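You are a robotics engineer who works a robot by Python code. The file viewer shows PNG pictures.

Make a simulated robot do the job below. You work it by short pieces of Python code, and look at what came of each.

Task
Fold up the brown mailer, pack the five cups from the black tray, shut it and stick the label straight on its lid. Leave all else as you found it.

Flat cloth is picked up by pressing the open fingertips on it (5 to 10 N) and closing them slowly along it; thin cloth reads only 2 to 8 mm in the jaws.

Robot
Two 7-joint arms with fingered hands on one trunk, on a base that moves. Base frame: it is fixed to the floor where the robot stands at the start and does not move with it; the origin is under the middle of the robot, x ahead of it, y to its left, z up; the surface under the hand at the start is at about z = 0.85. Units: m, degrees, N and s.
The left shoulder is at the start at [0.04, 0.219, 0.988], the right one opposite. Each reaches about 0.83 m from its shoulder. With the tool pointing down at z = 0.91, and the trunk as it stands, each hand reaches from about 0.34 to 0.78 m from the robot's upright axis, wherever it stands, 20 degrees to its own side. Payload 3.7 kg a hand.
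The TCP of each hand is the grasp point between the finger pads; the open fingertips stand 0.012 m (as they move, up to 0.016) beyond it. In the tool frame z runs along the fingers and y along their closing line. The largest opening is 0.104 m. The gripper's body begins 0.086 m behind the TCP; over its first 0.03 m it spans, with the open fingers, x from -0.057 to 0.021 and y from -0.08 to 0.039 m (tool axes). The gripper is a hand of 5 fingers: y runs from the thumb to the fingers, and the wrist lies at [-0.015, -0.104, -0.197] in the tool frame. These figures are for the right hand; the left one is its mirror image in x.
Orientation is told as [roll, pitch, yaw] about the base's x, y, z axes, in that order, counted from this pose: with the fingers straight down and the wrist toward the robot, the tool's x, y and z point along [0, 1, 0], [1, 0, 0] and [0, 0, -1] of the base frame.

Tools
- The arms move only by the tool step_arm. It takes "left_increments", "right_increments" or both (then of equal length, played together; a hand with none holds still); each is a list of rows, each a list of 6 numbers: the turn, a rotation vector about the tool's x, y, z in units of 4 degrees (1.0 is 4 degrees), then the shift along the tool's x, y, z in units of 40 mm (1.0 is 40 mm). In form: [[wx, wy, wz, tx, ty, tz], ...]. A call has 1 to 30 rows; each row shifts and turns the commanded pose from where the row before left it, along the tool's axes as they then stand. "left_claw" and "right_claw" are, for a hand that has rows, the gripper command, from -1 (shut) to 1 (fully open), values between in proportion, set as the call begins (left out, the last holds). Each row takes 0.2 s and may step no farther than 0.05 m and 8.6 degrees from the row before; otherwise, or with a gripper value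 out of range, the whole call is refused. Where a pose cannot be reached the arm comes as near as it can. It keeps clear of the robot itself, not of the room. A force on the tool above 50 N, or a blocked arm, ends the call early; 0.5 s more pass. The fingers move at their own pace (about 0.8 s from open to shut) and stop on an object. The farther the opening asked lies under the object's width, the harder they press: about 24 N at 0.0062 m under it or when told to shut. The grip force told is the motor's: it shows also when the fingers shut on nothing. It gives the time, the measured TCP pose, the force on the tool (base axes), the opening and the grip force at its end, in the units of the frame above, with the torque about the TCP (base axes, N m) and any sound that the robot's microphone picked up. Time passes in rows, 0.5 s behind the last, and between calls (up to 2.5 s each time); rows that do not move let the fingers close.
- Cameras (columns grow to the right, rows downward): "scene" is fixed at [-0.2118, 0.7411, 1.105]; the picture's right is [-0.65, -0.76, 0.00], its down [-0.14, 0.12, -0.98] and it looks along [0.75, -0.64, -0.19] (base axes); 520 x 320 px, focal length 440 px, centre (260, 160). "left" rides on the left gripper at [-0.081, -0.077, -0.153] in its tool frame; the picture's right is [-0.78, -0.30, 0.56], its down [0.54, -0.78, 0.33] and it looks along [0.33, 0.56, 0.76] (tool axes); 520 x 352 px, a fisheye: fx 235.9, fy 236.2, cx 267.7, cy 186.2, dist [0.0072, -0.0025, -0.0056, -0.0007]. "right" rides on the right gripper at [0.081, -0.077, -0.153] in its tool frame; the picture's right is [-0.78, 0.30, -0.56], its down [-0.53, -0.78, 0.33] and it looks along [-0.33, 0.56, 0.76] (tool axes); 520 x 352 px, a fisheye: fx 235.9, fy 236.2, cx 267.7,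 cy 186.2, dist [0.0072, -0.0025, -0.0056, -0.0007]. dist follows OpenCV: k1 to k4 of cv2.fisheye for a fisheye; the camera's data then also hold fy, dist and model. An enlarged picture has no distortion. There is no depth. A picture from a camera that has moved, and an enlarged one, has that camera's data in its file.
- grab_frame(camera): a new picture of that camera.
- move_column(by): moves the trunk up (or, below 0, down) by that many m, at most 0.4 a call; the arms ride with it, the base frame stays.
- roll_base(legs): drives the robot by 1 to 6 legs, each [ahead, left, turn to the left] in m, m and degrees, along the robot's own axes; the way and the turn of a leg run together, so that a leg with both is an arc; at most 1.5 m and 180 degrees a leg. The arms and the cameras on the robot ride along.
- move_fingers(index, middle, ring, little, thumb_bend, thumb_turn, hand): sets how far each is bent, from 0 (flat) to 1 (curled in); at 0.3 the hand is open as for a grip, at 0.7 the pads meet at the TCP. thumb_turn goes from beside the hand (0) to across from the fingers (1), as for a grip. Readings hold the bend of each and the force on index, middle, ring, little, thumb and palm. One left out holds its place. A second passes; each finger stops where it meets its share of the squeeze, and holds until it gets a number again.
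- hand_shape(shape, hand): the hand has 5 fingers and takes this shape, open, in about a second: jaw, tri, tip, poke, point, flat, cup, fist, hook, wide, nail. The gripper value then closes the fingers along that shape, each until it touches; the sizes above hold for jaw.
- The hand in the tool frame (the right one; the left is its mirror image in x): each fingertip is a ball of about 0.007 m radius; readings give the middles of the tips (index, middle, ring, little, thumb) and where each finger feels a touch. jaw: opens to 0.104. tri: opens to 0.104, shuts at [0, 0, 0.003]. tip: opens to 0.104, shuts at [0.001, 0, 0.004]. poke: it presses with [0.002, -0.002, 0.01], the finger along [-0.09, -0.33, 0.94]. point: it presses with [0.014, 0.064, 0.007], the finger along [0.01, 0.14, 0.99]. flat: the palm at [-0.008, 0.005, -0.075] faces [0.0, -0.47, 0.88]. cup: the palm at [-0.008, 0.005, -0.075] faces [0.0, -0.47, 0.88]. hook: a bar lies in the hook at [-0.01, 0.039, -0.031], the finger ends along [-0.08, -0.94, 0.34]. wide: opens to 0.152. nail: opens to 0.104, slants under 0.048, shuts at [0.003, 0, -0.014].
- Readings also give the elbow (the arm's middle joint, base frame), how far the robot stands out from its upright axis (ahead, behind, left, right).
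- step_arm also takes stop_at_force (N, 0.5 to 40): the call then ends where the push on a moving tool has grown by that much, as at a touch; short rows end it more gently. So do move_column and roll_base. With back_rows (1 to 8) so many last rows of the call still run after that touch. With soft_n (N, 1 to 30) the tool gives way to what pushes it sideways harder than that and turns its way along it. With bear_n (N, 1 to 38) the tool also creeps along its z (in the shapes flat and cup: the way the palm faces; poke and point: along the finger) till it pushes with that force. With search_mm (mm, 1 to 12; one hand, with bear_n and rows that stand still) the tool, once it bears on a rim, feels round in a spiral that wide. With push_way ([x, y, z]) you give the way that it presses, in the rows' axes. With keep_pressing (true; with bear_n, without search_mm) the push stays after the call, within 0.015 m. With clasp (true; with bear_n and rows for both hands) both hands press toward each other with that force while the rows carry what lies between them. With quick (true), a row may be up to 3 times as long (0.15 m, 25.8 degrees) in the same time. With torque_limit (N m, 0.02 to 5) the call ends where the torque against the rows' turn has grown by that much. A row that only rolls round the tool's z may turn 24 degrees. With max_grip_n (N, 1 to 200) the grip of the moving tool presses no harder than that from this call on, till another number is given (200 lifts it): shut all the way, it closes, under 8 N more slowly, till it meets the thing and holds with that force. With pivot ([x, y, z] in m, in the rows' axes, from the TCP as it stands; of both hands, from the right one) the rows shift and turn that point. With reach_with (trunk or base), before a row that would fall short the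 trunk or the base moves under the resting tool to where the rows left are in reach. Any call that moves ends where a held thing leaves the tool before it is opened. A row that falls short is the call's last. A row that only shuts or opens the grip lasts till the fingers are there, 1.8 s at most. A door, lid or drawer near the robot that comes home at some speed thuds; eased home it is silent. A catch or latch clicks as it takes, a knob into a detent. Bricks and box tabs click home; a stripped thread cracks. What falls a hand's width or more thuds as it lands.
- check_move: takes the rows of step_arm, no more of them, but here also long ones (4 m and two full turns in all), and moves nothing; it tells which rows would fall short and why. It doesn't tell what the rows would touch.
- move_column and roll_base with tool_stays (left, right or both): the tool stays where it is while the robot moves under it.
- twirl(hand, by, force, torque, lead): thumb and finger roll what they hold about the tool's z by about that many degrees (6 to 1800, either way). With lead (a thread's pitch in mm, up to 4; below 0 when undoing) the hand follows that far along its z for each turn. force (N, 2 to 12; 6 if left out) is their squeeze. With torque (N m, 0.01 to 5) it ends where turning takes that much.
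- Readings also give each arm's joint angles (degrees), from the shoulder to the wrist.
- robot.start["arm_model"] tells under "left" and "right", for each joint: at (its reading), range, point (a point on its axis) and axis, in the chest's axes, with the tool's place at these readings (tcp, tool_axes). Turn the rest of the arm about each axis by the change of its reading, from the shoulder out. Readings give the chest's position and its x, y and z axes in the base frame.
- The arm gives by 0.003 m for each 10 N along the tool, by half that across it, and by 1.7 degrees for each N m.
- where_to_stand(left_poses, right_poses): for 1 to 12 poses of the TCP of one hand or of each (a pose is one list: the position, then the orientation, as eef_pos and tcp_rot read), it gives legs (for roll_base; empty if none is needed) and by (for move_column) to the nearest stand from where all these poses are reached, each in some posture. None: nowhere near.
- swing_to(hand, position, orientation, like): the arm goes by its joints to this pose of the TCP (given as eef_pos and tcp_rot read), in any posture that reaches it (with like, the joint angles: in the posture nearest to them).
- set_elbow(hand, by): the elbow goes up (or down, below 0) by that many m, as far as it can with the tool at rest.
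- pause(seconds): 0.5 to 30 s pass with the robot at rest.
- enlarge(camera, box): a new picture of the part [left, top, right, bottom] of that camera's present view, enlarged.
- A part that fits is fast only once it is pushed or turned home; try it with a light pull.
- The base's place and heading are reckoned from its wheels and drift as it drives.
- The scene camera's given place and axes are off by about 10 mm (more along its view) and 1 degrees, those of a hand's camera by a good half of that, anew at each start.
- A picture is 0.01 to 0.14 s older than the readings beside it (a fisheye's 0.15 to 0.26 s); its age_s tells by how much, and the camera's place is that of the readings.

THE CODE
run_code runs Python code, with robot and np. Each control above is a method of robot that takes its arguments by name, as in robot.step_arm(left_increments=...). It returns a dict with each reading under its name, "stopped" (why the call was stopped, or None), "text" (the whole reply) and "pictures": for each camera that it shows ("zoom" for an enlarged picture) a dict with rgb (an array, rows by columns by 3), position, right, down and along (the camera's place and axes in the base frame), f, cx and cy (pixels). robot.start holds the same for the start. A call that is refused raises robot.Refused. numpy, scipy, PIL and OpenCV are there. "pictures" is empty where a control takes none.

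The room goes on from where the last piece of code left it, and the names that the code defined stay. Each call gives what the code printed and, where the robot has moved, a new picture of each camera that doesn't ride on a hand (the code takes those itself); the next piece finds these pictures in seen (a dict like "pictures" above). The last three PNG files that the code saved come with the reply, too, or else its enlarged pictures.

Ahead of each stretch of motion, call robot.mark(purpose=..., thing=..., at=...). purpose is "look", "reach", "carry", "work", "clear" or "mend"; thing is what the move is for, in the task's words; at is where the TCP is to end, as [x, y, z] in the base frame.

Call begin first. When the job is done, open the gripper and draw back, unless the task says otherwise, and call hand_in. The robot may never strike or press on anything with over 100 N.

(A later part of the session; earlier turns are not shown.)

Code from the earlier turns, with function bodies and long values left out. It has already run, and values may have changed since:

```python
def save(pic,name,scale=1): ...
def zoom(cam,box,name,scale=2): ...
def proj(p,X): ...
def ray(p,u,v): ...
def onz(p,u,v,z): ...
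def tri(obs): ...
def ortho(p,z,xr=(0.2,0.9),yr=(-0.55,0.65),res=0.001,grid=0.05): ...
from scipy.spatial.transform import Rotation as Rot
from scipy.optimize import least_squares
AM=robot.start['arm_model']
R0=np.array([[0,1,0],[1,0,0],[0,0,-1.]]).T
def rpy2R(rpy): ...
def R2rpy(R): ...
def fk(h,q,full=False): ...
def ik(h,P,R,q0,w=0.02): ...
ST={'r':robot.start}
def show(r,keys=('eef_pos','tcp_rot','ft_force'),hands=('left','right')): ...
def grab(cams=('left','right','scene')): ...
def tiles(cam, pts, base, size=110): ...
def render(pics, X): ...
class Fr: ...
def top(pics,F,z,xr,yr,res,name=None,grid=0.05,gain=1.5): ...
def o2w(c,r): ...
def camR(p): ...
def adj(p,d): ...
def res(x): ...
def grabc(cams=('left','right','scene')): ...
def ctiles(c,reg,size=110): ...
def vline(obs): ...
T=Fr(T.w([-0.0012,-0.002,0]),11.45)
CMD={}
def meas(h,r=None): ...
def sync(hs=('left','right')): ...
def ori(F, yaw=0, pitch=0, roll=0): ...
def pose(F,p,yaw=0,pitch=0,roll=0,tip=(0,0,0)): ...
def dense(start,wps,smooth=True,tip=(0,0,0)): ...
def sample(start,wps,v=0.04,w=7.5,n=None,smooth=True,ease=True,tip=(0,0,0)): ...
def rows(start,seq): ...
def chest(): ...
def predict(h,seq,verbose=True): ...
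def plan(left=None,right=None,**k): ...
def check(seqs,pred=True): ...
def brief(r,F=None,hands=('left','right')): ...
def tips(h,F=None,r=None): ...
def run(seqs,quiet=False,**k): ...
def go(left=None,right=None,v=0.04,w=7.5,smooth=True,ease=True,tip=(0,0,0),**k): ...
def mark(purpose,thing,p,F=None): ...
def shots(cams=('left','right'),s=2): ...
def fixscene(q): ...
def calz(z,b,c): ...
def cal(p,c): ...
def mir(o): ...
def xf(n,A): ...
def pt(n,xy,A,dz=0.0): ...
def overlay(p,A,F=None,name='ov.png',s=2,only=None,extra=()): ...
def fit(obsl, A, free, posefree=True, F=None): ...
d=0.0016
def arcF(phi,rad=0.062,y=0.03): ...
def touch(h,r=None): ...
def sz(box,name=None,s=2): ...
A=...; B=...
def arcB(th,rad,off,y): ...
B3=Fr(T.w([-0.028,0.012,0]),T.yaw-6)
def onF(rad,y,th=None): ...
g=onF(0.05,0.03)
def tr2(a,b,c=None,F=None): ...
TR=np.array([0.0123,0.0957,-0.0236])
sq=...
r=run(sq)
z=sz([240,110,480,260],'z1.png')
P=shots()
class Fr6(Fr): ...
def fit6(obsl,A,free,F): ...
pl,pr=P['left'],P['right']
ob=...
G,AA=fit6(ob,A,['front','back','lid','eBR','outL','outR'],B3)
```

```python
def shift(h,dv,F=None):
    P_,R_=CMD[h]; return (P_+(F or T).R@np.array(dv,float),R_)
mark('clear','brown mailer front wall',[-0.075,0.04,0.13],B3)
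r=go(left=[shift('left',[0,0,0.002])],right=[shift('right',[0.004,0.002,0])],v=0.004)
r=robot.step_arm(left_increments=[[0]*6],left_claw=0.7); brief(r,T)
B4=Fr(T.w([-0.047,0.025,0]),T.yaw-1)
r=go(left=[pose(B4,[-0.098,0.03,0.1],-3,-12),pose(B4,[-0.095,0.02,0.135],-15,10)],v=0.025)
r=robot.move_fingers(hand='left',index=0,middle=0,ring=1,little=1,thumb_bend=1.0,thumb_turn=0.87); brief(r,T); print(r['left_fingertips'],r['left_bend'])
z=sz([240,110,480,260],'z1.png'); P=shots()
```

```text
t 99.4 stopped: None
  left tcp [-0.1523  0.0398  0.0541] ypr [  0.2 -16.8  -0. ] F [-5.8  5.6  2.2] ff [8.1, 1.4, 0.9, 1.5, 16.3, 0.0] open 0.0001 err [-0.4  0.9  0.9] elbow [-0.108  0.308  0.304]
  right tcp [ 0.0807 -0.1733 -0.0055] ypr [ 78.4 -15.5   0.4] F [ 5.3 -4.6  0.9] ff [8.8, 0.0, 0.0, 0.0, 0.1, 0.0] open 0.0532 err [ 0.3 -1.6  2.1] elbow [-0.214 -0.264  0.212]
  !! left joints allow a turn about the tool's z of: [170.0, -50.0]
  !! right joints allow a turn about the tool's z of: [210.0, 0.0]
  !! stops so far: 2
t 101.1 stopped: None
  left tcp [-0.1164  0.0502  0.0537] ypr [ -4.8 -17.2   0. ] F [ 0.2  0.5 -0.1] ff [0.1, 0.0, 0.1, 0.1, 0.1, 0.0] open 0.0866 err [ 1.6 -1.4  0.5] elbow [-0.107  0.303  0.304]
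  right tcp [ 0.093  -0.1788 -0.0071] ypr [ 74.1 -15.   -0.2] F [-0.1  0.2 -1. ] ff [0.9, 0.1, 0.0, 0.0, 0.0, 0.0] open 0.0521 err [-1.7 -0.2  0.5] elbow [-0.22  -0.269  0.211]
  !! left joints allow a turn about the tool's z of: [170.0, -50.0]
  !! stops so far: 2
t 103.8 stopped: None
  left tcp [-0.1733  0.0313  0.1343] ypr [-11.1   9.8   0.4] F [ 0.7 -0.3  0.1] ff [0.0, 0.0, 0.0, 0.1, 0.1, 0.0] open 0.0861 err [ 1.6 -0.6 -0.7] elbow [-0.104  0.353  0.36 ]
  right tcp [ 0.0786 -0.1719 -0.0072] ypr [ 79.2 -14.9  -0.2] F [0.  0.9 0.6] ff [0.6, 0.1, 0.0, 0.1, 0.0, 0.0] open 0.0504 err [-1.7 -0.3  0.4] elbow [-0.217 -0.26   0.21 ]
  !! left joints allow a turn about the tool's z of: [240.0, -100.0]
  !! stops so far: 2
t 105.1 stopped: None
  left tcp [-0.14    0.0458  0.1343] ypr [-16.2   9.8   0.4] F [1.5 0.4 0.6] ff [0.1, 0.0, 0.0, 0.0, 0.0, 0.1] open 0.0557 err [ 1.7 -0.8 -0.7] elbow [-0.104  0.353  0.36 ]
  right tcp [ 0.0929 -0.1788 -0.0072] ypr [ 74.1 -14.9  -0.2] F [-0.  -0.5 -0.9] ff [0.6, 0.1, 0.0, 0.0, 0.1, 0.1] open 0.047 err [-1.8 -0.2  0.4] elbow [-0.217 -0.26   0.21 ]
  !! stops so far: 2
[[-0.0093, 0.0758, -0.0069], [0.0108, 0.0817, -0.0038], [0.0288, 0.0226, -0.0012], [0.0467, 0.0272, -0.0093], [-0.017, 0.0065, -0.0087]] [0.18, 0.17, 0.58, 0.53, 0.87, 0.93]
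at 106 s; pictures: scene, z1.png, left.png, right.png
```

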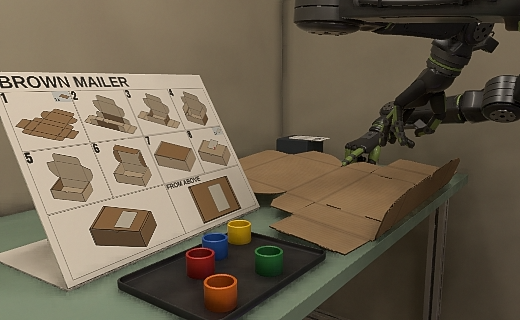

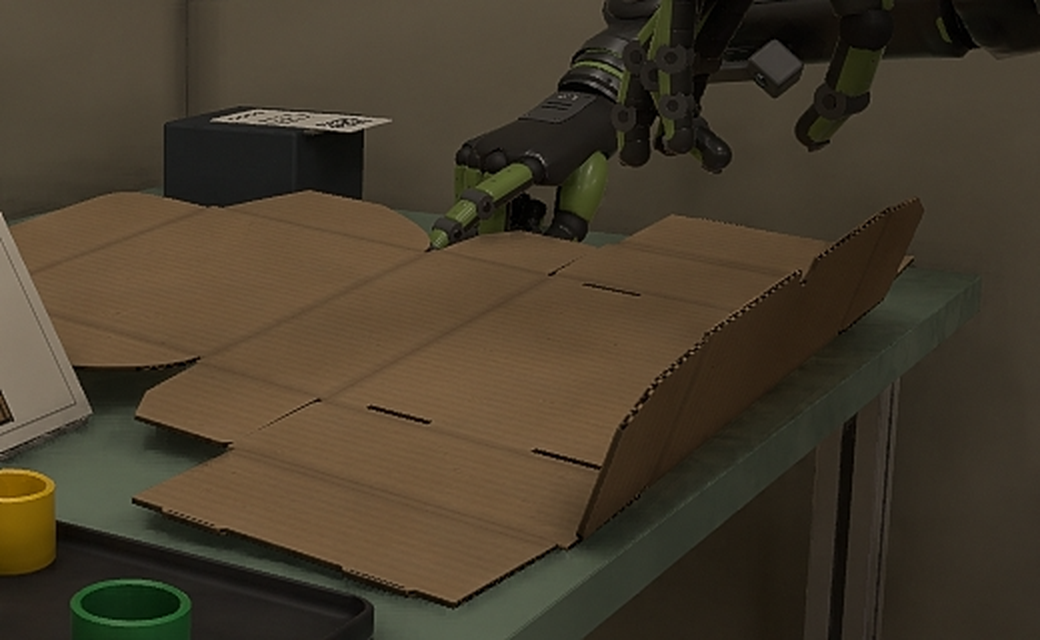

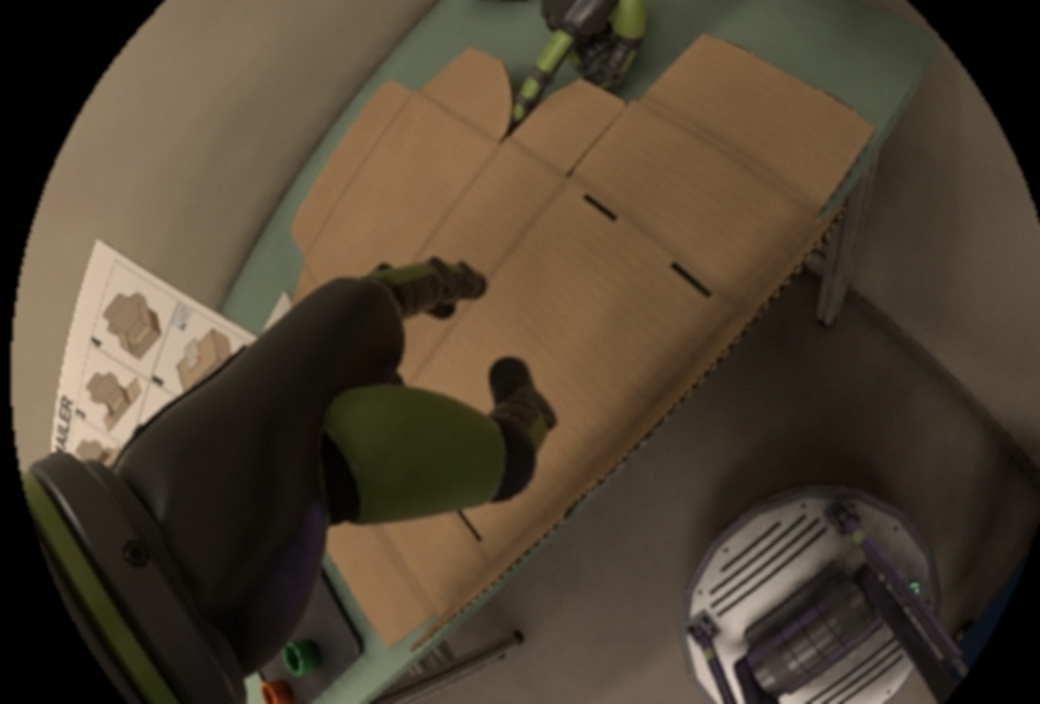

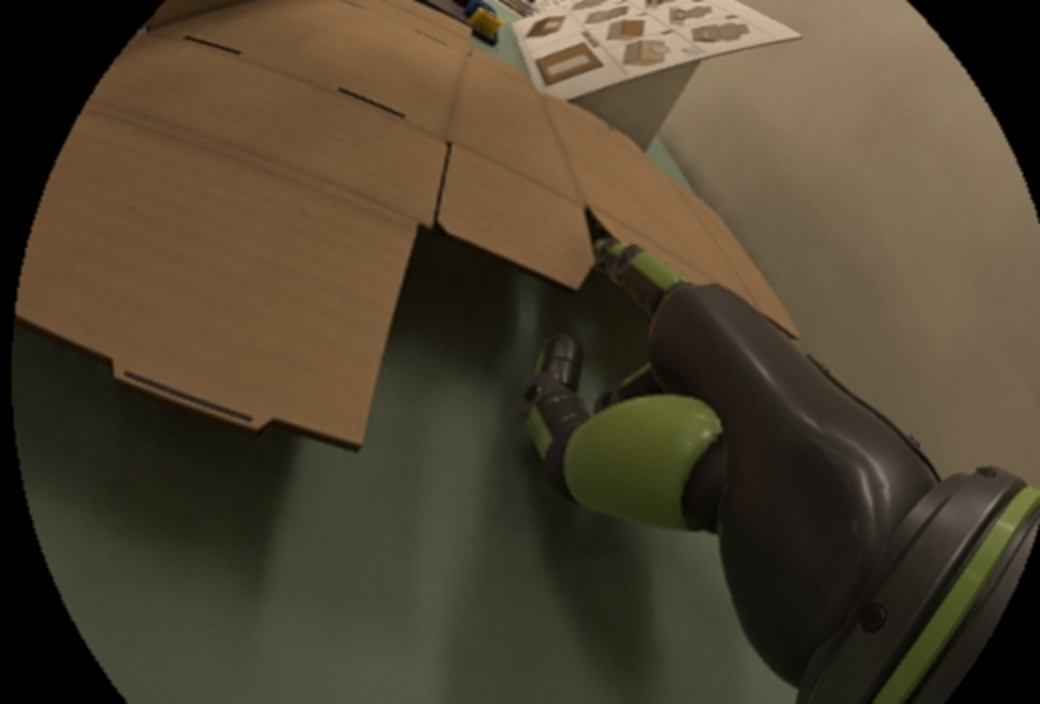

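```python
pl,pr=P['left'],P['right']
ob=[(z,(399,414),'base',(0.041,0.115),d),(z,(611,290),'base',(0.041,-0.115),d),(z,(456,600),'inL',(-0.0712,0.274),d),(z,(133,497),'inL',(0.0712,0.274),d),(z,(200,357),'lid',(0.152,0.111),d),(z,(620,430),'eFL',(-0.133,0.1915),0),(z,(919,198),'eFR',(-0.133,-0.1915),0),
(pl,(600,208),'base',(0.041,-0.115),d),(pl,(690,279),'base',(-0.041,-0.115),d),(pl,(501,141),'lid',(0.152,-0.111),d),(pl,(703,33),'inR',(0.0712,-0.274),d),(pl,(873,128),'inR',(-0.0712,-0.274),d),(pl,(470,47),'dustR',(0.273,-0.1755),d),(pl,(391,646),'inL',(-0.0712,0.274),d),
(pr,(371,102),'base',(0.041,-0.115),d),(pr,(213,45),'base',(-0.041,-0.115),d),(pr,(586,205),'lid',(0.152,-0.111),d),(pr,(359,445),'inR',(0.0712,-0.274),d),(pr,(577,288),'eBR',(0.133,-0.1915),d),(pr,(798,334),'dustR',(0.273,-0.1755),d)]
G,AA=fit6(ob,A,['front','back','lid','eBR','outL','outR','dustR'],B4)
print('tip in blank',tips('right',G)[0],'touch',touch('right'), 'tip in T',tips('right',T)[0])
print('front corners',T.l(G.w([[-0.0772,0.12,0],[-0.0772,-0.12,0]])),'notch',T.l(G.w(pt('lid',(0.152,-0.111),AA))))
zz=zoom('right',[270,85,330,145],'z2.png'); zz=zoom('left',[230,30,290,90],'z3.png')
```

```text
origin in T [-0.0544  0.0505  0.0212] ypr in T [-1.5 -3.5 -5.2] {'front': 78.2, 'back': 3.5, 'lid': -1.3, 'eBR': -3.1, 'outL': 4.5, 'outR': -0.5, 'dustR': 13.2} res [2.2 5.3 1.1 1.1 3.8 3.7 3.4 2.5 2.3 5.6 3.6 2.2 8.9 3.9 3.9 3.7 0.8 4.5 1.7 9.3]
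tip in blank [ 0.1707 -0.1443 -0.0111] touch [[0.0939, -0.089, 0.0401], None, None, None, None] tip in T [ 0.1122 -0.0986  0.0334]
front corners [[-0.1277  0.1719  0.0057]
 [-0.1351 -0.067   0.0273]] notch [ 0.0934 -0.0633  0.0466]
at 107 s; pictures: z2.png, z3.png
```

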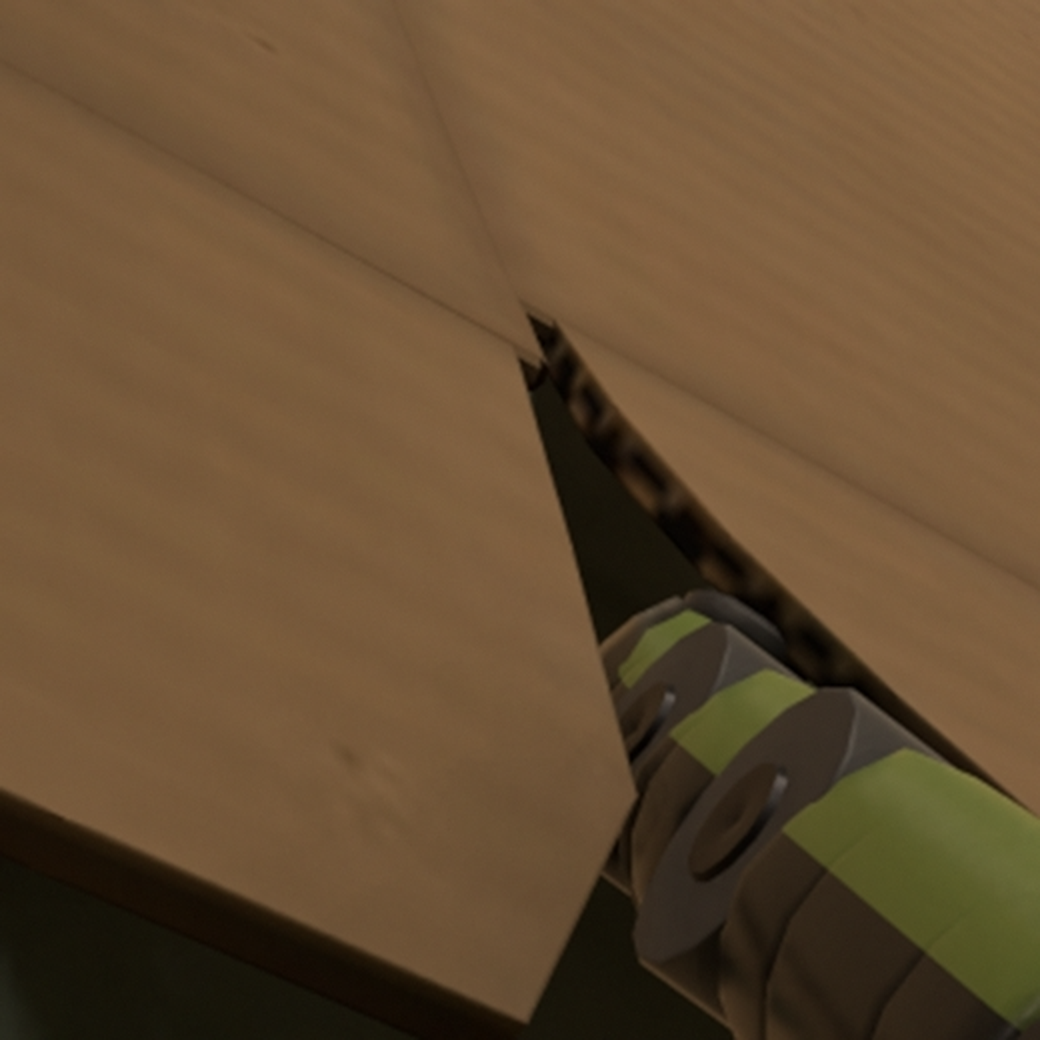

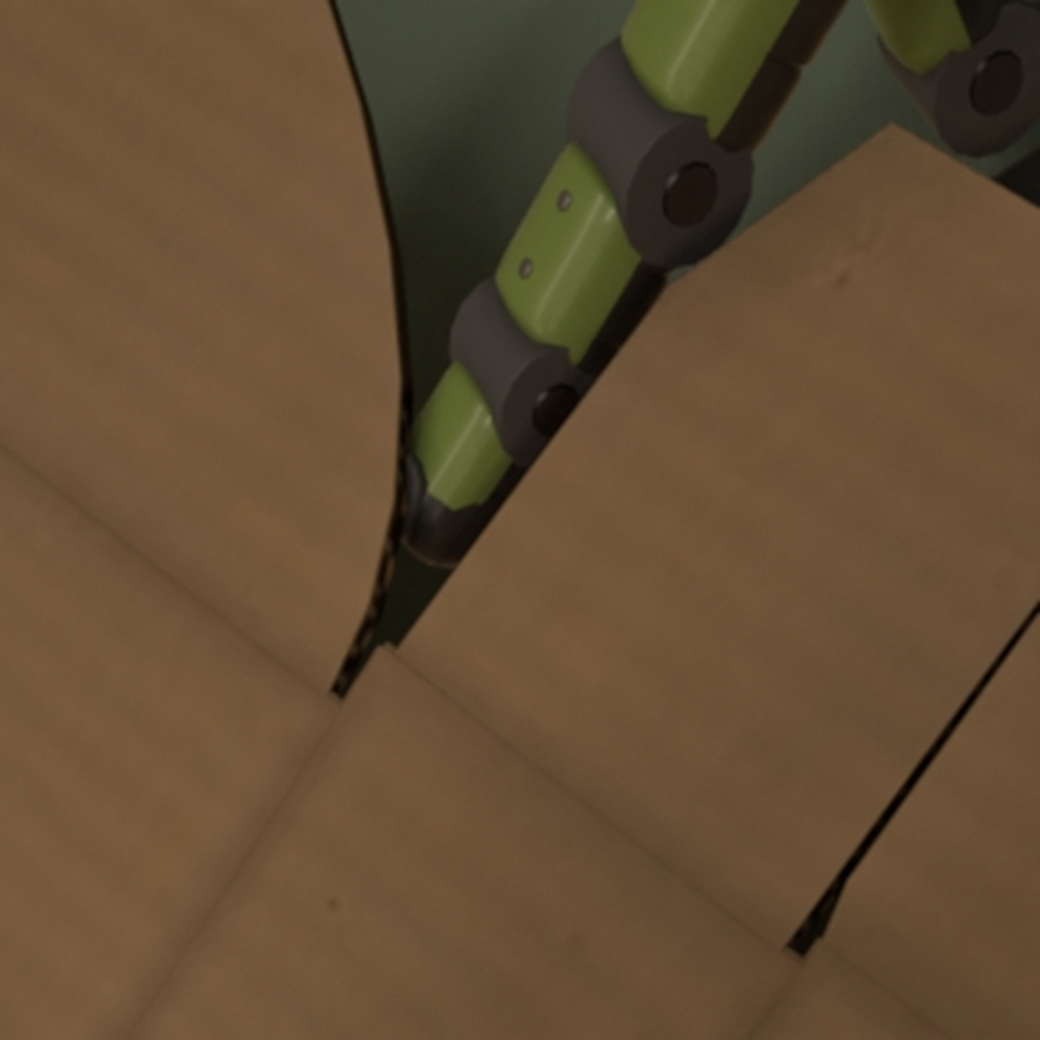

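```python
B=Fr(T.w([-0.0544,0.0505,0]),T.yaw-1.5)
print('tray corners',T.l(onz(z,372/2,598/2,0.86)),T.l(onz(z,60/2,522/2,0.86)))
TL2=np.array([-0.001,0.099,-0.022])
mark('work','brown mailer',[-0.07,0.0,0.03])
sq=plan(left=[pose(B,[0.012,-0.025,0.09],-22,22,tip=TL2),pose(B,[0.015,-0.03,0.045],-25,25,tip=TL2)],v=0.025,tip=TL2); check(sq)
r=run(sq); print(r['left_fingertips'],r['left_bend'],tips('left'))
```

```text
tray corners [-0.0971  0.3458  0.01  ] [0.0375 0.3498 0.01  ]
every row is in reach
left fingertips at the last pose, as now bent (base frame): [[0.313, -0.045, 0.899], [0.324, -0.025, 0.889], [0.223, 0.016, 0.951], [0.225, 0.027, 0.943], [0.252, -0.047, 0.93]]
left n 5 max err 0.0000 0.0 q end [ 86.  12. -95. 107.  73. -83.  74.] elbow [-0.104   0.375   0.3124] wrist [-0.1318  0.0837  0.2898] min y elbow/wrist 0.364 0.084
t 109.7 stopped: None
  left tcp [-0.0727  0.0132  0.0671] ypr [-25.2  25.    0.2] F [ 0.2 -0.8 -1.3] ff [0.0, 0.0, 0.1, 0.1, 0.0, 0.1] open 0.0497 err [1.7 0.4 0.2] elbow [-0.103  0.373  0.314]
  right tcp [ 0.1533 -0.2253 -0.0072] ypr [ 75.6 -14.9  -0.2] F [-0.2 -1.  -0.6] ff [0.7, 0.0, 0.0, 0.0, 0.2, 0.0] open 0.0497 err [-1.7 -0.2  0.4] elbow [-0.22  -0.266  0.213]
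  !! left joints allow a turn about the tool's z of: [150.0, -110.0]
  !! stops so far: 2
[[-0.0112, 0.0931, -0.0207], [0.0107, 0.1063, -0.0201], [0.0232, -0.0185, -0.0522], [0.0394, -0.0137, -0.018], [-0.0363, 0.0379, -0.0419]] [0.01, 0.0, 0.94, 0.77, 1.0, 0.17] [[ 0.0067 -0.0367  0.0465]
 [ 0.0267 -0.0219  0.0404]
 [-0.058   0.0317  0.1223]
 [-0.0602  0.0508  0.0893]
 [-0.0412 -0.042   0.0889]]
at 110 s; pictures: scene
```

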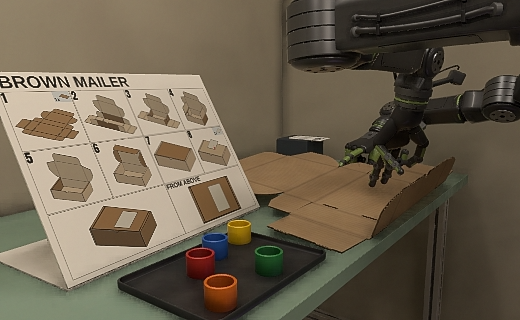

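```python
TM=np.array([0.0107,0.1063,-0.0201])
r=go(left=[pose(B,[0.025,-0.025,0.027],-25,25,8,tip=TM)],v=0.008,tip=TM)
print(touch('right'),touch('left'))
sq=plan(left=[pose(B,[0.025,-0.025,0.022],-25,25,8,tip=TM),pose(B,[0.025,-0.025,0.016],-25,25,8,tip=TM)],right=[pose(B,[0.164,-0.125,0.033],80,-14,tip=TR),pose(B,[0.149,-0.103,0.032],86,-13,tip=TR)],v=0.01,tip={'left':TM,'right':TR}); check(sq,False)
r=run(sq); print(tips('right')[0],touch('right'),touch('left'))
z=sz([240,110,480,260],'z1.png'); P=shots()
```

```text
t 113.1 stopped: None
  left tcp [-0.072   0.0135  0.0531] ypr [-25.   24.9   8.4] F [-0.3  0.4 -0.2] ff [0.0, 0.3, 0.1, 0.0, 0.1, 0.0] open 0.0493 err [1.8 1.  0.6] elbow [-0.106  0.345  0.317]
  right tcp [ 0.1535 -0.2252 -0.0073] ypr [ 75.8 -14.7  -0.2] F [-0.2 -0.8 -0.4] ff [0.8, 0.0, 0.1, 0.1, 0.0, 0.0] open 0.0495 err [-1.5 -0.   0.3] elbow [-0.22  -0.266  0.213]
  !! left joints allow a turn about the tool's z of: [150.0, -90.0]
  !! stops so far: 2
[[0.1726, -0.1394, 0.0446], None, None, None, None] [None, [0.0262, -0.025, 0.0212], None, None, None]
every row is in reach
left fingertips at the last pose, as now bent (base frame): [[0.307, -0.046, 0.869], [0.323, -0.029, 0.864], [0.244, 0.003, 0.954], [0.229, 0.029, 0.918], [0.262, -0.064, 0.912]]
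right fingertips at the last pose, as now bent (base frame): [[0.467, -0.088, 0.878], [0.49, -0.189, 0.892], [0.507, -0.192, 0.896], [0.519, -0.191, 0.9], [0.459, -0.15, 0.871]]
t 114.8 stopped: None
  left tcp [-0.0727  0.0118  0.0411] ypr [-25.2  25.2   8.4] F [-0.4  0.3  0. ] ff [0.1, 0.0, 0.0, 0.1, 0.0, 0.1] open 0.0488 err [ 1.1 -0.7 -0.4] elbow [-0.105  0.346  0.306]
  right tcp [ 0.1554 -0.1934 -0.0122] ypr [ 86.1 -12.7   0. ] F [ 0.4 -0.2 -0.5] ff [0.0, 0.0, 0.0, 0.0, 0.1, 0.0] open 0.0512 err [ 0.2 -1.8  0.3] elbow [-0.18  -0.213  0.232]
  !! left joints allow a turn about the tool's z of: [140.0, -90.0]
  !! right joints allow a turn about the tool's z of: [210.0, 0.0]
  !! stops so far: 2
[ 0.1498 -0.1045  0.0334] None None
at 115 s; pictures: scene, z1.png, left.png, right.png
```

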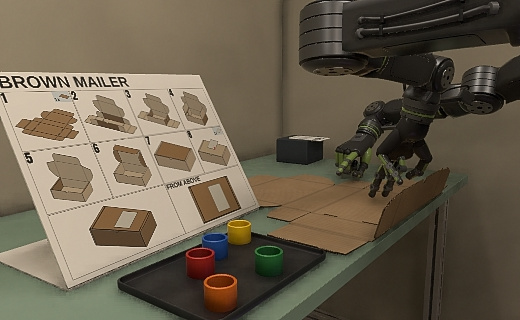

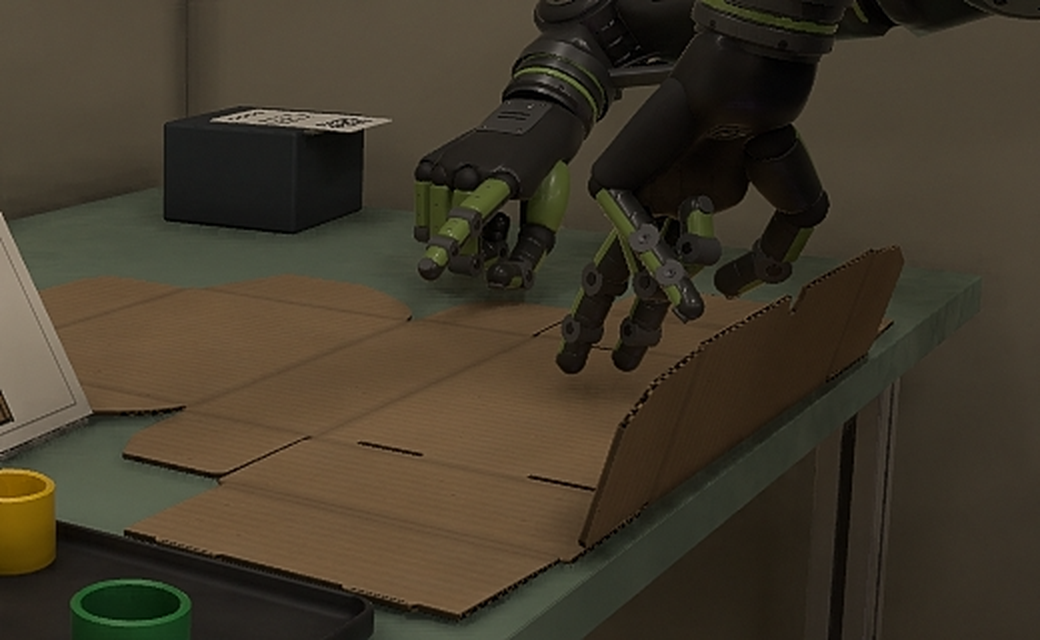

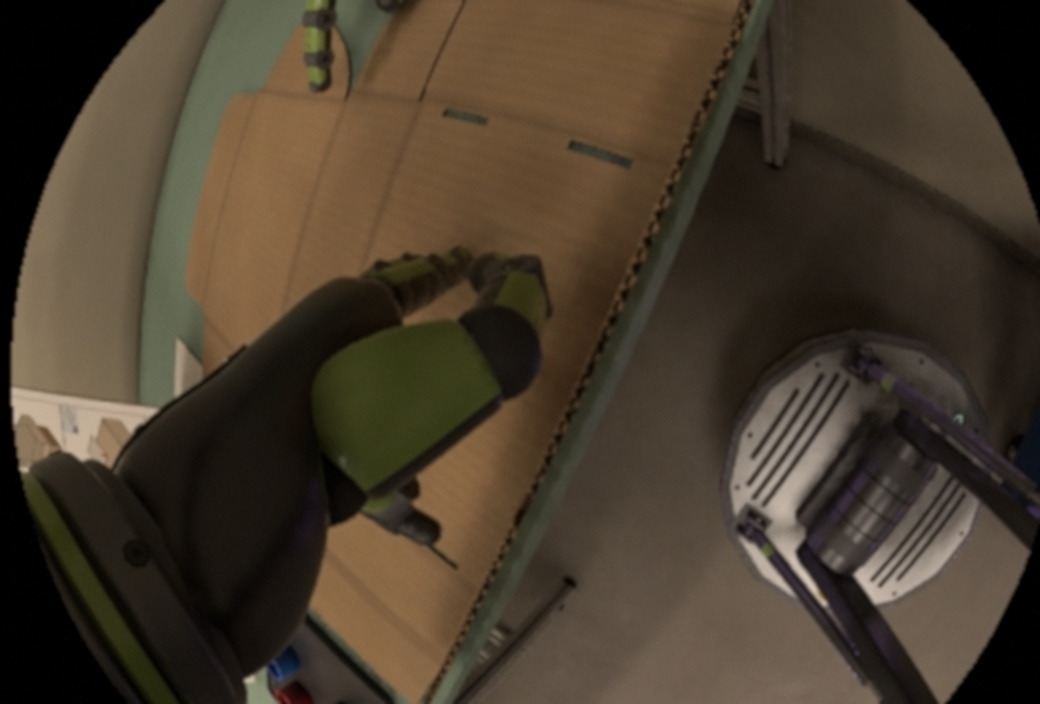

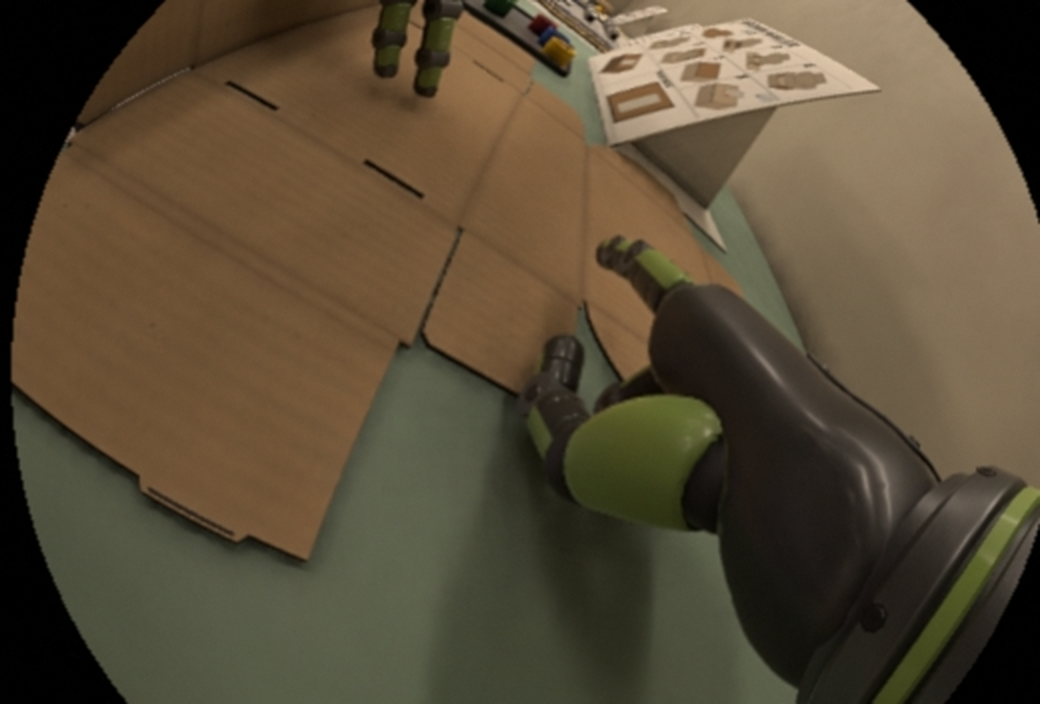

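```python
pl,pr=P['left'],P['right']
ob=[(z,(390,448),'base',(0.041,0.115),d),(z,(461,613),'inL',(-0.0712,0.274),d),(z,(124,531),'inL',(0.0712,0.274),d),(z,(185,407),'lid',(0.152,0.111),d),(z,(411,318),'lid',(0.152,-0.111),d),(z,(619,428),'eFL',(-0.133,0.1915),0),(z,(904,250),'eFR',(-0.133,-0.1915),0),
(pl,(465,117),'base',(0.041,-0.115),d),(pl,(600,153),'base',(-0.041,-0.115),d),(pl,(346,99),'lid',(0.152,-0.111),d),
(pr,(393,178),'base',(0.041,-0.115),d),(pr,(252,96),'base',(-0.041,-0.115),d),(pr,(583,301),'lid',(0.152,-0.111),d),(pr,(307,558),'inR',(0.0712,-0.274),d)]
B,A=fit(ob,{'front':75},['front'])
def lidR(F,th,al,be,hand='right'):
    t,a,b=np.radians([th,al,be]); s=1 if hand=='right' else -1
    er=np.array([np.cos(t),0,np.sin(t)]); n=np.array([-np.sin(t),0,np.cos(t)]); ey=np.array([0,s,0.])
    u=np.cos(a)*ey+np.sin(a)*er; zz=np.cos(b)*u+np.sin(b)*n; yy=-(np.cos(b)*n-np.sin(b)*u)
    return F.R@np.array([np.cross(yy,zz),yy,zz]).T
def fork(F,th,rad,y,al,be,off=0.0,tip=(0,0,0.004),tho=None):
    R=lidR(F,th if tho is None else tho,al,be); return F.w(arcB(th,rad,off,y))-R@np.array(tip),R
B5=Fr(T.w([-0.045,0.022,0]),T.yaw-4)
TF=np.array([0,0.018,0.004])
wr=[pose(B5,[0.14,-0.22,0.11],60,10,-30),fork(B5,22,0.14,-0.2,12,-25,tho=-5),fork(B5,21,0.14,-0.135,12,-25,tho=-5)]
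wr+=[fork(B5,th,0.143,-0.135,al,be) for th,al,be in ((40,10,-20),(60,6,-14),(85,0,-5),(108,-8,5))]
wr+=[fork(B5,th,0.135,-0.11,al,be,0.008,TF) for th,al,be in ((125,-14,18),(152,-18,32))]
sq=sample(CMD['right'],wr); o=predict('right',sq)
for x in o: print(round(x[1],3),np.round(x[0]),np.round(x[3],3),np.round(x[4],3))
```

```text
origin in T [-0.0486  0.0563  0.    ] yaw in T 0.27 {'front': 73.4} res [0.6 2.5 1.1 2.4 2.  0.6 5.3 4.7 3.5 6.7 3.8 2.9 1.6 2.4]
right n 55 max err 0.0465 35.3 q end [  64.   73. -104.   97. -164.  -51. -110.] elbow [-0.3724 -0.3925  0.2839] wrist [-0.1571 -0.3097  0.1024] min y elbow/wrist -0.393 -0.319
0.0 [ 62.  31. -52.  37. 106. -82. -93.] [-0.205 -0.253  0.218] [ 0.083 -0.29   0.176]
0.0 [ 60.  39. -52.  55. 102. -75. -82.] [-0.235 -0.291  0.22 ] [ 0.058 -0.286  0.213]
0.0 [ 60.  45. -53.  68.  97. -70. -72.] [-0.255 -0.316  0.229] [ 0.035 -0.279  0.246]
0.0 [ 60.  50. -53.  77.  90. -67. -62.] [-0.271 -0.333  0.24 ] [ 0.014 -0.269  0.273]
0.0 [ 61.  53. -54.  85.  82. -65. -53.] [-0.282 -0.344  0.248] [-0.005 -0.256  0.294]
0.0 [ 62.  54. -55.  92.  73. -64. -44.] [-0.288 -0.349  0.253] [-0.021 -0.237  0.304]
0.0 [ 61.  55. -56.  96.  65. -63. -38.] [-0.291 -0.351  0.253] [-0.033 -0.22   0.303]
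0.0 [ 60.  57. -56.  97.  67. -61. -46.] [-0.298 -0.355  0.253] [-0.039 -0.225  0.298]
0.0 [ 59.  58. -56.  97.  69. -58. -55.] [-0.305 -0.359  0.254] [-0.043 -0.231  0.293]
0.0 [ 59.  59. -56.  97.  72. -55. -64.] [-0.31  -0.362  0.254] [-0.046 -0.238  0.288]
0.0 [ 58.  60. -56.  97.  75. -53. -74.] [-0.315 -0.364  0.253] [-0.048 -0.245  0.283]
0.0 [ 57.  60. -56.  96.  79. -52. -85.] [-0.318 -0.365  0.253] [-0.048 -0.253  0.277]
0.0 [ 56.  60. -56.  94.  83. -51. -96.] [-0.32  -0.366  0.251] [-0.046 -0.262  0.271]
0.0 [  55.   60.  -55.   92.   88.  -51. -108.] [-0.32  -0.365  0.248] [-0.043 -0.271  0.266]
0.0 [  55.   60.  -54.   90.   92.  -52. -119.] [-0.319 -0.364  0.245] [-0.039 -0.279  0.26 ]
0.0 [  54.   59.  -53.   87.   95.  -53. -131.] [-0.317 -0.361  0.242] [-0.033 -0.288  0.255]
0.0 [  53.   57.  -50.   84.   97.  -57. -142.] [-0.313 -0.356  0.234] [-0.026 -0.296  0.25 ]
0.0 [  49.   54.  -43.   81.   96.  -62. -152.] [-0.307 -0.347  0.218] [-0.018 -0.304  0.246]
0.0 [  50.   52.  -42.   77.   97.  -66. -162.] [-0.3   -0.341  0.215] [-0.009 -0.312  0.242]
0.0 [  49.   48.  -37.   73.   94.  -72. -172.] [-0.29  -0.328  0.203] [ 0.001 -0.319  0.238]
0.008 [  49.   48.  -38.   75.   90.  -73. -172.] [-0.287 -0.327  0.204] [ 0.003 -0.305  0.245]
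0.016 [  53.   50.  -45.   77.   90.  -70. -172.] [-0.285 -0.333  0.218] [ 0.003 -0.289  0.25 ]
0.024 [  58.   52.  -55.   79.   90.  -66. -172.] [-0.283 -0.34   0.236] [ 0.002 -0.273  0.252]
0.03 [  65.   54.  -67.   82.   90.  -61. -172.] [-0.28  -0.346  0.258] [-0.001 -0.257  0.252]
0.035 [  75.   55.  -83.   85.   90.  -53. -172.] [-0.275 -0.35   0.286] [-0.006 -0.24   0.248]
0.039 [  88.   54. -105.   88.   90.  -42. -172.] [-0.267 -0.349  0.325] [-0.015 -0.227  0.238]
0.042 [ 104.   49. -133.   91.   90.  -25. -172.] [-0.25  -0.334  0.375] [-0.027 -0.221  0.221]
0.044 [ 109.   44. -147.   91.   86.  -14. -172.] [-0.236 -0.316  0.399] [-0.034 -0.224  0.207]
0.045 [ 108.   44. -147.   91.   78.  -12. -172.] [-0.234 -0.315  0.395] [-0.035 -0.224  0.199]
0.046 [ 107.   43. -147.   90.   70.  -10. -172.] [-0.232 -0.314  0.39 ] [-0.035 -0.226  0.19 ]
0.045 [ 107.   40. -147.   90.   71.  -10. -172.] [-0.22  -0.301  0.392] [-0.029 -0.206  0.191]
0.042 [ 107.   36. -147.   90.   74.  -10. -172.] [-0.207 -0.285  0.397] [-0.022 -0.181  0.194]
0.035 [ 106.   38. -147.   89.   67.   -5. -172.] [-0.211 -0.292  0.39 ] [-0.023 -0.195  0.186]
0.028 [ 105.   39. -147.   87.   61.   -1. -172.] [-0.215 -0.298  0.386] [-0.023 -0.21   0.182]
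0.0 [ 104.   35. -147.   65.   -5.   34. -108.] [-0.199 -0.279  0.384] [ 0.043 -0.26   0.22 ]
0.0 [ 104.   40. -143.   72.   -7.   26. -114.] [-0.216 -0.3    0.381] [ 0.022 -0.261  0.214]
0.0 [ 102.   45. -137.   77.   -8.   19. -121.] [-0.234 -0.32   0.369] [ 0.003 -0.263  0.206]
0.0 [  97.   51. -129.   81.  -10.   13. -129.] [-0.254 -0.339  0.35 ] [-0.016 -0.264  0.196]
0.0 [  90.   56. -118.   84.  -11.   12. -138.] [-0.275 -0.354  0.326] [-0.031 -0.269  0.188]
0.0 [  80.   61. -105.   87.  -11.   11. -149.] [-0.299 -0.367  0.303] [-0.048 -0.274  0.182]
0.0 [  68.   63.  -91.   90.   -9.   13. -161.] [-0.321 -0.373  0.277] [-0.063 -0.28   0.173]
0.0 [  57.   65.  -77.   91.   -8.   16. -172.] [-0.339 -0.376  0.257] [-0.075 -0.286  0.165]
0.0 [  40.   63.  -56.   92.  -20.   20. -172.] [-0.36  -0.372  0.223] [-0.086 -0.291  0.157]
0.0 [  25.   59.  -36.   92.  -32.   27. -172.] [-0.38  -0.359  0.185] [-0.095 -0.297  0.148]
0.0 [  15.   51.  -19.   92.  -44.   36. -172.] [-0.394 -0.335  0.144] [-0.102 -0.303  0.139]
0.0 [  10.   40.   -4.   92.  -58.   48. -172.] [-0.401 -0.297  0.103] [-0.11  -0.309  0.134]
0.0 [  12.   21.   17.   92.  -79.   71. -172.] [-0.38  -0.211  0.053] [-0.116 -0.314  0.129]
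0.008 [  15.   10.   29.   96.  -90.   86. -172.] [-0.358 -0.16   0.042] [-0.128 -0.314  0.14 ]
0.016 [  13.   12.   27.  100.  -90.   87. -172.] [-0.368 -0.168  0.041] [-0.138 -0.309  0.156]
0.025 [  11.   15.   24.  105.  -90.   86. -172.] [-0.382 -0.181  0.041] [-0.146 -0.298  0.17 ]
0.034 [   8.   19.   20.  109.  -90.   83. -172.] [-0.399 -0.204  0.046] [-0.154 -0.285  0.185]
0.042 [   3.   30.   12.  116.  -90.   71. -172.] [-0.429 -0.251  0.065] [-0.168 -0.265  0.201]
0.0 [  60.   72.  -97.   96. -164.  -50.  -98.] [-0.372 -0.391  0.278] [-0.146 -0.307  0.11 ]
0.0 [  63.   73. -102.   97. -164.  -50. -106.] [-0.372 -0.392  0.282] [-0.154 -0.308  0.105]
0.0 [  64.   73. -104.   97. -164.  -51. -110.] [-0.372 -0.393  0.284] [-0.157 -0.31   0.102]
at 115 s; pictures: none, as the robot has not moved
```

```python
rng=np.random.default_rng(0)
def allsol(h,Pw,Rw,n=40):
    c,Rc=chest(); lo,hi=np.array(AM[h]['range']).T; out=[]
    for i in range(n):
        q0=np.array([60,30,-50,80,0,0,0.])+rng.uniform(-1,1,7)*np.array([40,30,50,40,160,100,170])
        q,e,a=ik(h,Rc.T@(Pw-c),Rc.T@Rw,q0)
        if e<0.002 and a<1:
            pts=fk(h,q,True)[2]@Rc.T+c; el=T.l(pts[3])
            if el[1]>-0.37 and el[2]>0.08: out.append((q,el))
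    out.sort(key=lambda s:(np.sign(s[0][5]),s[1][2])); return out
for nm,p in [('grip',wr[2]),('60',wr[4]),('108',wr[6]),('152',wr[8])]:
    print(nm)
    S_=allsol('right',*p,n=30)
    for q,el in S_[::max(1,len(S_)//7)]: print('  ',np.round(q),np.round(el,2))
```

```text
grip
   [  65.   12.    4.   30.   29. -100.   95.] [-0.17 -0.18  0.22]
   [ 71.  24. -53.  30.  84. -87. 103.] [-0.17 -0.22  0.25]
   [ 76.  27. -75.  30. 104. -82. 103.] [-0.17 -0.23  0.27]
   [  67.   21.  -32.   30. -115.   93.  -78.] [-0.17 -0.21  0.24]
   [ 73.  25. -60.  30. -89.  85. -77.] [-0.17 -0.23  0.26]
   [ 74.  26. -64.  30. -86.  85. -77.] [-0.17 -0.23  0.26]
   [ 75.  26. -68.  30. -82.  83. -77.] [-0.17 -0.23  0.27]
   [ 78.  27. -81.  30. -71.  80. -78.] [-0.17 -0.23  0.28]
60
   [ 21.  27.   2.  90.  76. -59.  66.] [-0.34 -0.24  0.08]
   [ 26.  48. -25.  90.  96. -36.  68.] [-0.35 -0.33  0.15]
   [ 30.  52. -32.  90. 102. -31.  67.] [-0.35 -0.34  0.17]
   [ 43.  60. -54.  90. 120. -21.  58.] [-0.34 -0.36  0.22]
   [ 46.  61. -59.  90. 125. -19.  54.] [-0.34 -0.37  0.23]
   [ 49.  62. -64.  90. 131. -18.  50.] [-0.34 -0.37  0.23]
   [ 53.  62. -70.  90. 139. -16.  45.] [-0.33 -0.37  0.24]
   [  28.   50.  -28.   90.  -82.   34. -112.] [-0.35 -0.33  0.16]
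   [  89.   61. -121.   90.   44.   16.  155.] [-0.3  -0.37  0.32]
   [  90.   61. -122.   90.   45.   17.  154.] [-0.3  -0.37  0.33]
108
   [  8.  49. -11.  92. 142. -48. -20.] [-0.42 -0.33  0.13]
   [  9.  50. -13.  92. 144. -47. -22.] [-0.42 -0.33  0.14]
   [ 10.  54. -18.  92. 151. -45. -27.] [-0.41 -0.34  0.15]
   [ 13.  57. -23.  92. 158. -44. -31.] [-0.41 -0.35  0.17]
   [ 19.  63. -36.  92.  -8.  42. 139.] [-0.4  -0.37  0.2 ]
152
   [ -1.  41.   0.  97. 125. -68. -58.] [-0.45 -0.3   0.1 ]
   [ -1.  44.  -2.  97. 128. -66. -59.] [-0.45 -0.31  0.11]
   [  2.  56. -17.  97. 145. -56. -71.] [-0.44 -0.35  0.16]
   [  3.  58. -20.  97. 149. -55. -73.] [-0.44 -0.36  0.17]
   [  4.  59. -21.  97. 149. -55. -74.] [-0.44 -0.36  0.17]
   [  6.  62. -27.  97. 155. -53. -78.] [-0.43 -0.37  0.18]
   [  7.  63. -28.  97. 156. -53. -79.] [-0.43 -0.37  0.19]
   [  1.  53. -13.  97. -39.  58. 112.] [-0.45 -0.34  0.14]
   [  2.  57. -18.  97. -34.  56. 109.] [-0.44 -0.35  0.16]
   [  5.  60. -23.  97. -29.  54. 105.] [-0.44 -0.36  0.17]
at 115 s; pictures: none, as the robot has not moved
```

```python
print(Rot.from_matrix(B5.R.T@wr[2][1]@R0.T).as_euler('ZYX',degrees=True))
mark('mend','brown mailer',[0.06,-0.24,0.17],T)
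sq=plan(left=[pose(B,[-0.075,0.005,0.09],-22,20,6),pose(T,[-0.135,-0.05,0.15],-12,0,0)],right=[pose(T,[0.09,-0.15,0.06],78,-6),pose(T,[0.04,-0.19,0.14],40,8),pose(T,[0.03,-0.24,0.16],-15,22),pose(T,[0.03,-0.27,0.16],-60,40)],w=8.3)
check(sq)
o=predict('right',sq['right'],False); print([np.round(x[3][1],3) for x in o]); print([np.round(T.l(p+R@np.array([0.081,-0.077,-0.153])),2) for p,R in sq['right'][::3]])
```

```text
[-111.941    63.5342  -11.0281]
every row is in reach
left fingertips at the last pose, as now bent (base frame): [[0.328, -0.134, 1.019], [0.343, -0.112, 1.02], [0.227, -0.097, 1.062], [0.224, -0.082, 1.018], [0.277, -0.159, 1.047]]
right fingertips at the last pose, as now bent (base frame): [[0.508, -0.365, 0.968], [0.454, -0.335, 1.059], [0.442, -0.347, 1.064], [0.435, -0.357, 1.067], [0.48, -0.324, 1.012]]
left n 21 max err 0.0000 0.0 q end [ 95. -10. -92. 104.  59. -96. 105.] elbow [-0.1171  0.255   0.3654] wrist [-0.234  -0.0136  0.3472] min y elbow/wrist 0.255 -0.014
right n 21 max err 0.0000 0.0 q end [  79.   48.  -59.   62.   75. -107.   67.] elbow [-0.2432 -0.3282  0.3035] wrist [ 0.0405 -0.318   0.3782] min y elbow/wrist -0.350 -0.318
[np.float64(-0.241), np.float64(-0.271), np.float64(-0.292), np.float64(-0.311), np.float64(-0.328), np.float64(-0.34), np.float64(-0.347), np.float64(-0.349), np.float64(-0.35), np.float64(-0.35), np.float64(-0.349), np.float64(-0.348), np.float64(-0.346), np.float64(-0.344), np.float64(-0.341), np.float64(-0.339), np.float64(-0.336), np.float64(-0.334), np.float64(-0.332), np.float64(-0.329), np.float64(-0.328)]
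[array([ 0.  , -0.24,  0.14]), array([-0.03, -0.2 ,  0.25]), array([-0.06, -0.17,  0.3 ]), array([-0.03, -0.15,  0.32]), array([ 0.01, -0.15,  0.33]), array([ 0.06, -0.18,  0.33]), array([ 0.11, -0.23,  0.33])]
at 115 s; pictures: scene
```

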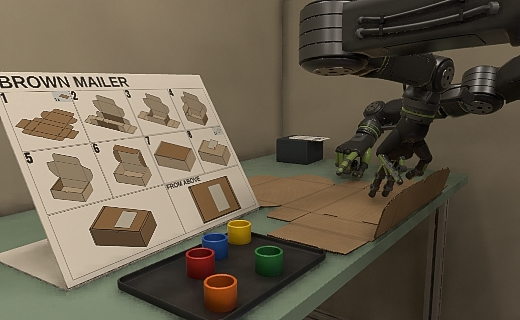

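```python
r=go(left=[pose(B,[-0.075,0.005,0.09],-22,20,6),pose(T,[-0.14,-0.04,0.135],-12,-5,0)],right=[pose(T,[0.09,-0.16,0.05],80,-8),pose(T,[0.0,-0.26,0.13],55,5)])
r=robot.roll_base(legs=[[0.025,0.06,8.0]]); ST['r']=r; sync(); brief(r,T); print(r['robot x, y, heading'],T.l(r['chest position']))
r=robot.hand_shape(shape='jaw',hand='left'); r=robot.hand_shape(shape='jaw',hand='right'); brief(r,T)
P=shots(); overlay(P['left'],A,name='left.png'); overlay(P['right'],A,name='right.png')
```

```text
t 117.0 stopped: None
  left tcp [-0.0911 -0.0965  0.1353] ypr [-12.3  -5.    0.2] F [-0.2 -0.6 -1.1] ff [0.0, 0.0, 0.1, 0.1, 0.1, 0.0] open 0.0491 err [ 0.8 -0.6  0.3] elbow [-0.118  0.259  0.363]
  right tcp [ 0.0444 -0.3165  0.1282] ypr [55.1  5.  -0.1] F [ 0.5 -0.1 -0.3] ff [0.1, 0.0, 0.0, 0.1, 0.1, 0.0] open 0.0512 err [-2.8  0.  -1.8] elbow [-0.329 -0.374  0.279]
  !! left joints allow a turn about the tool's z of: [190.0, -50.0]
  !! right joints allow a turn about the tool's z of: [210.0, -120.0]
  !! stops so far: 2
t 118.6 stopped: None
  left tcp [-0.0941  0.0695  0.135 ] ypr [-4.3 -5.   0.2] F [0.5 0.2 1. ] ff [0.0, 0.0, 0.0, 0.1, 0.0, 0.0] open 0.0491 err [0. 0. 0.] elbow [-0.111  0.366  0.364]
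  right tcp [ 0.0731 -0.1295  0.1287] ypr [63.3  5.  -0.1] F [-0.  -0.7  0.1] ff [0.0, 0.1, 0.0, 0.0, 0.0, 0.1] open 0.0512 err [0. 0. 0.] elbow [-0.234 -0.287  0.281]
  !! stops so far: 2
[-0.1235, 0.0584, 15.4] [-0.4471  0.1926  0.3379]
t 120.4 stopped: None
  left tcp [-0.0952  0.068   0.1343] ypr [-4.3 -5.   0.2] F [0.2 0.5 0. ] ff [0.1, 0.1, 0.0, 0.0, 0.1, 0.1] open 0.0958 err [-1.1 -1.5 -0.7] elbow [-0.111  0.366  0.364]
  right tcp [ 0.0727 -0.131   0.1272] ypr [63.3  5.  -0.1] F [0.5 0.2 0.4] ff [0.0, 0.0, 0.1, 0.0, 0.1, 0.0] open 0.0958 err [-0.4 -1.5 -1.5] elbow [-0.232 -0.287  0.279]
  !! stops so far: 2
at 120 s; pictures: scene, left.png, right.png
```

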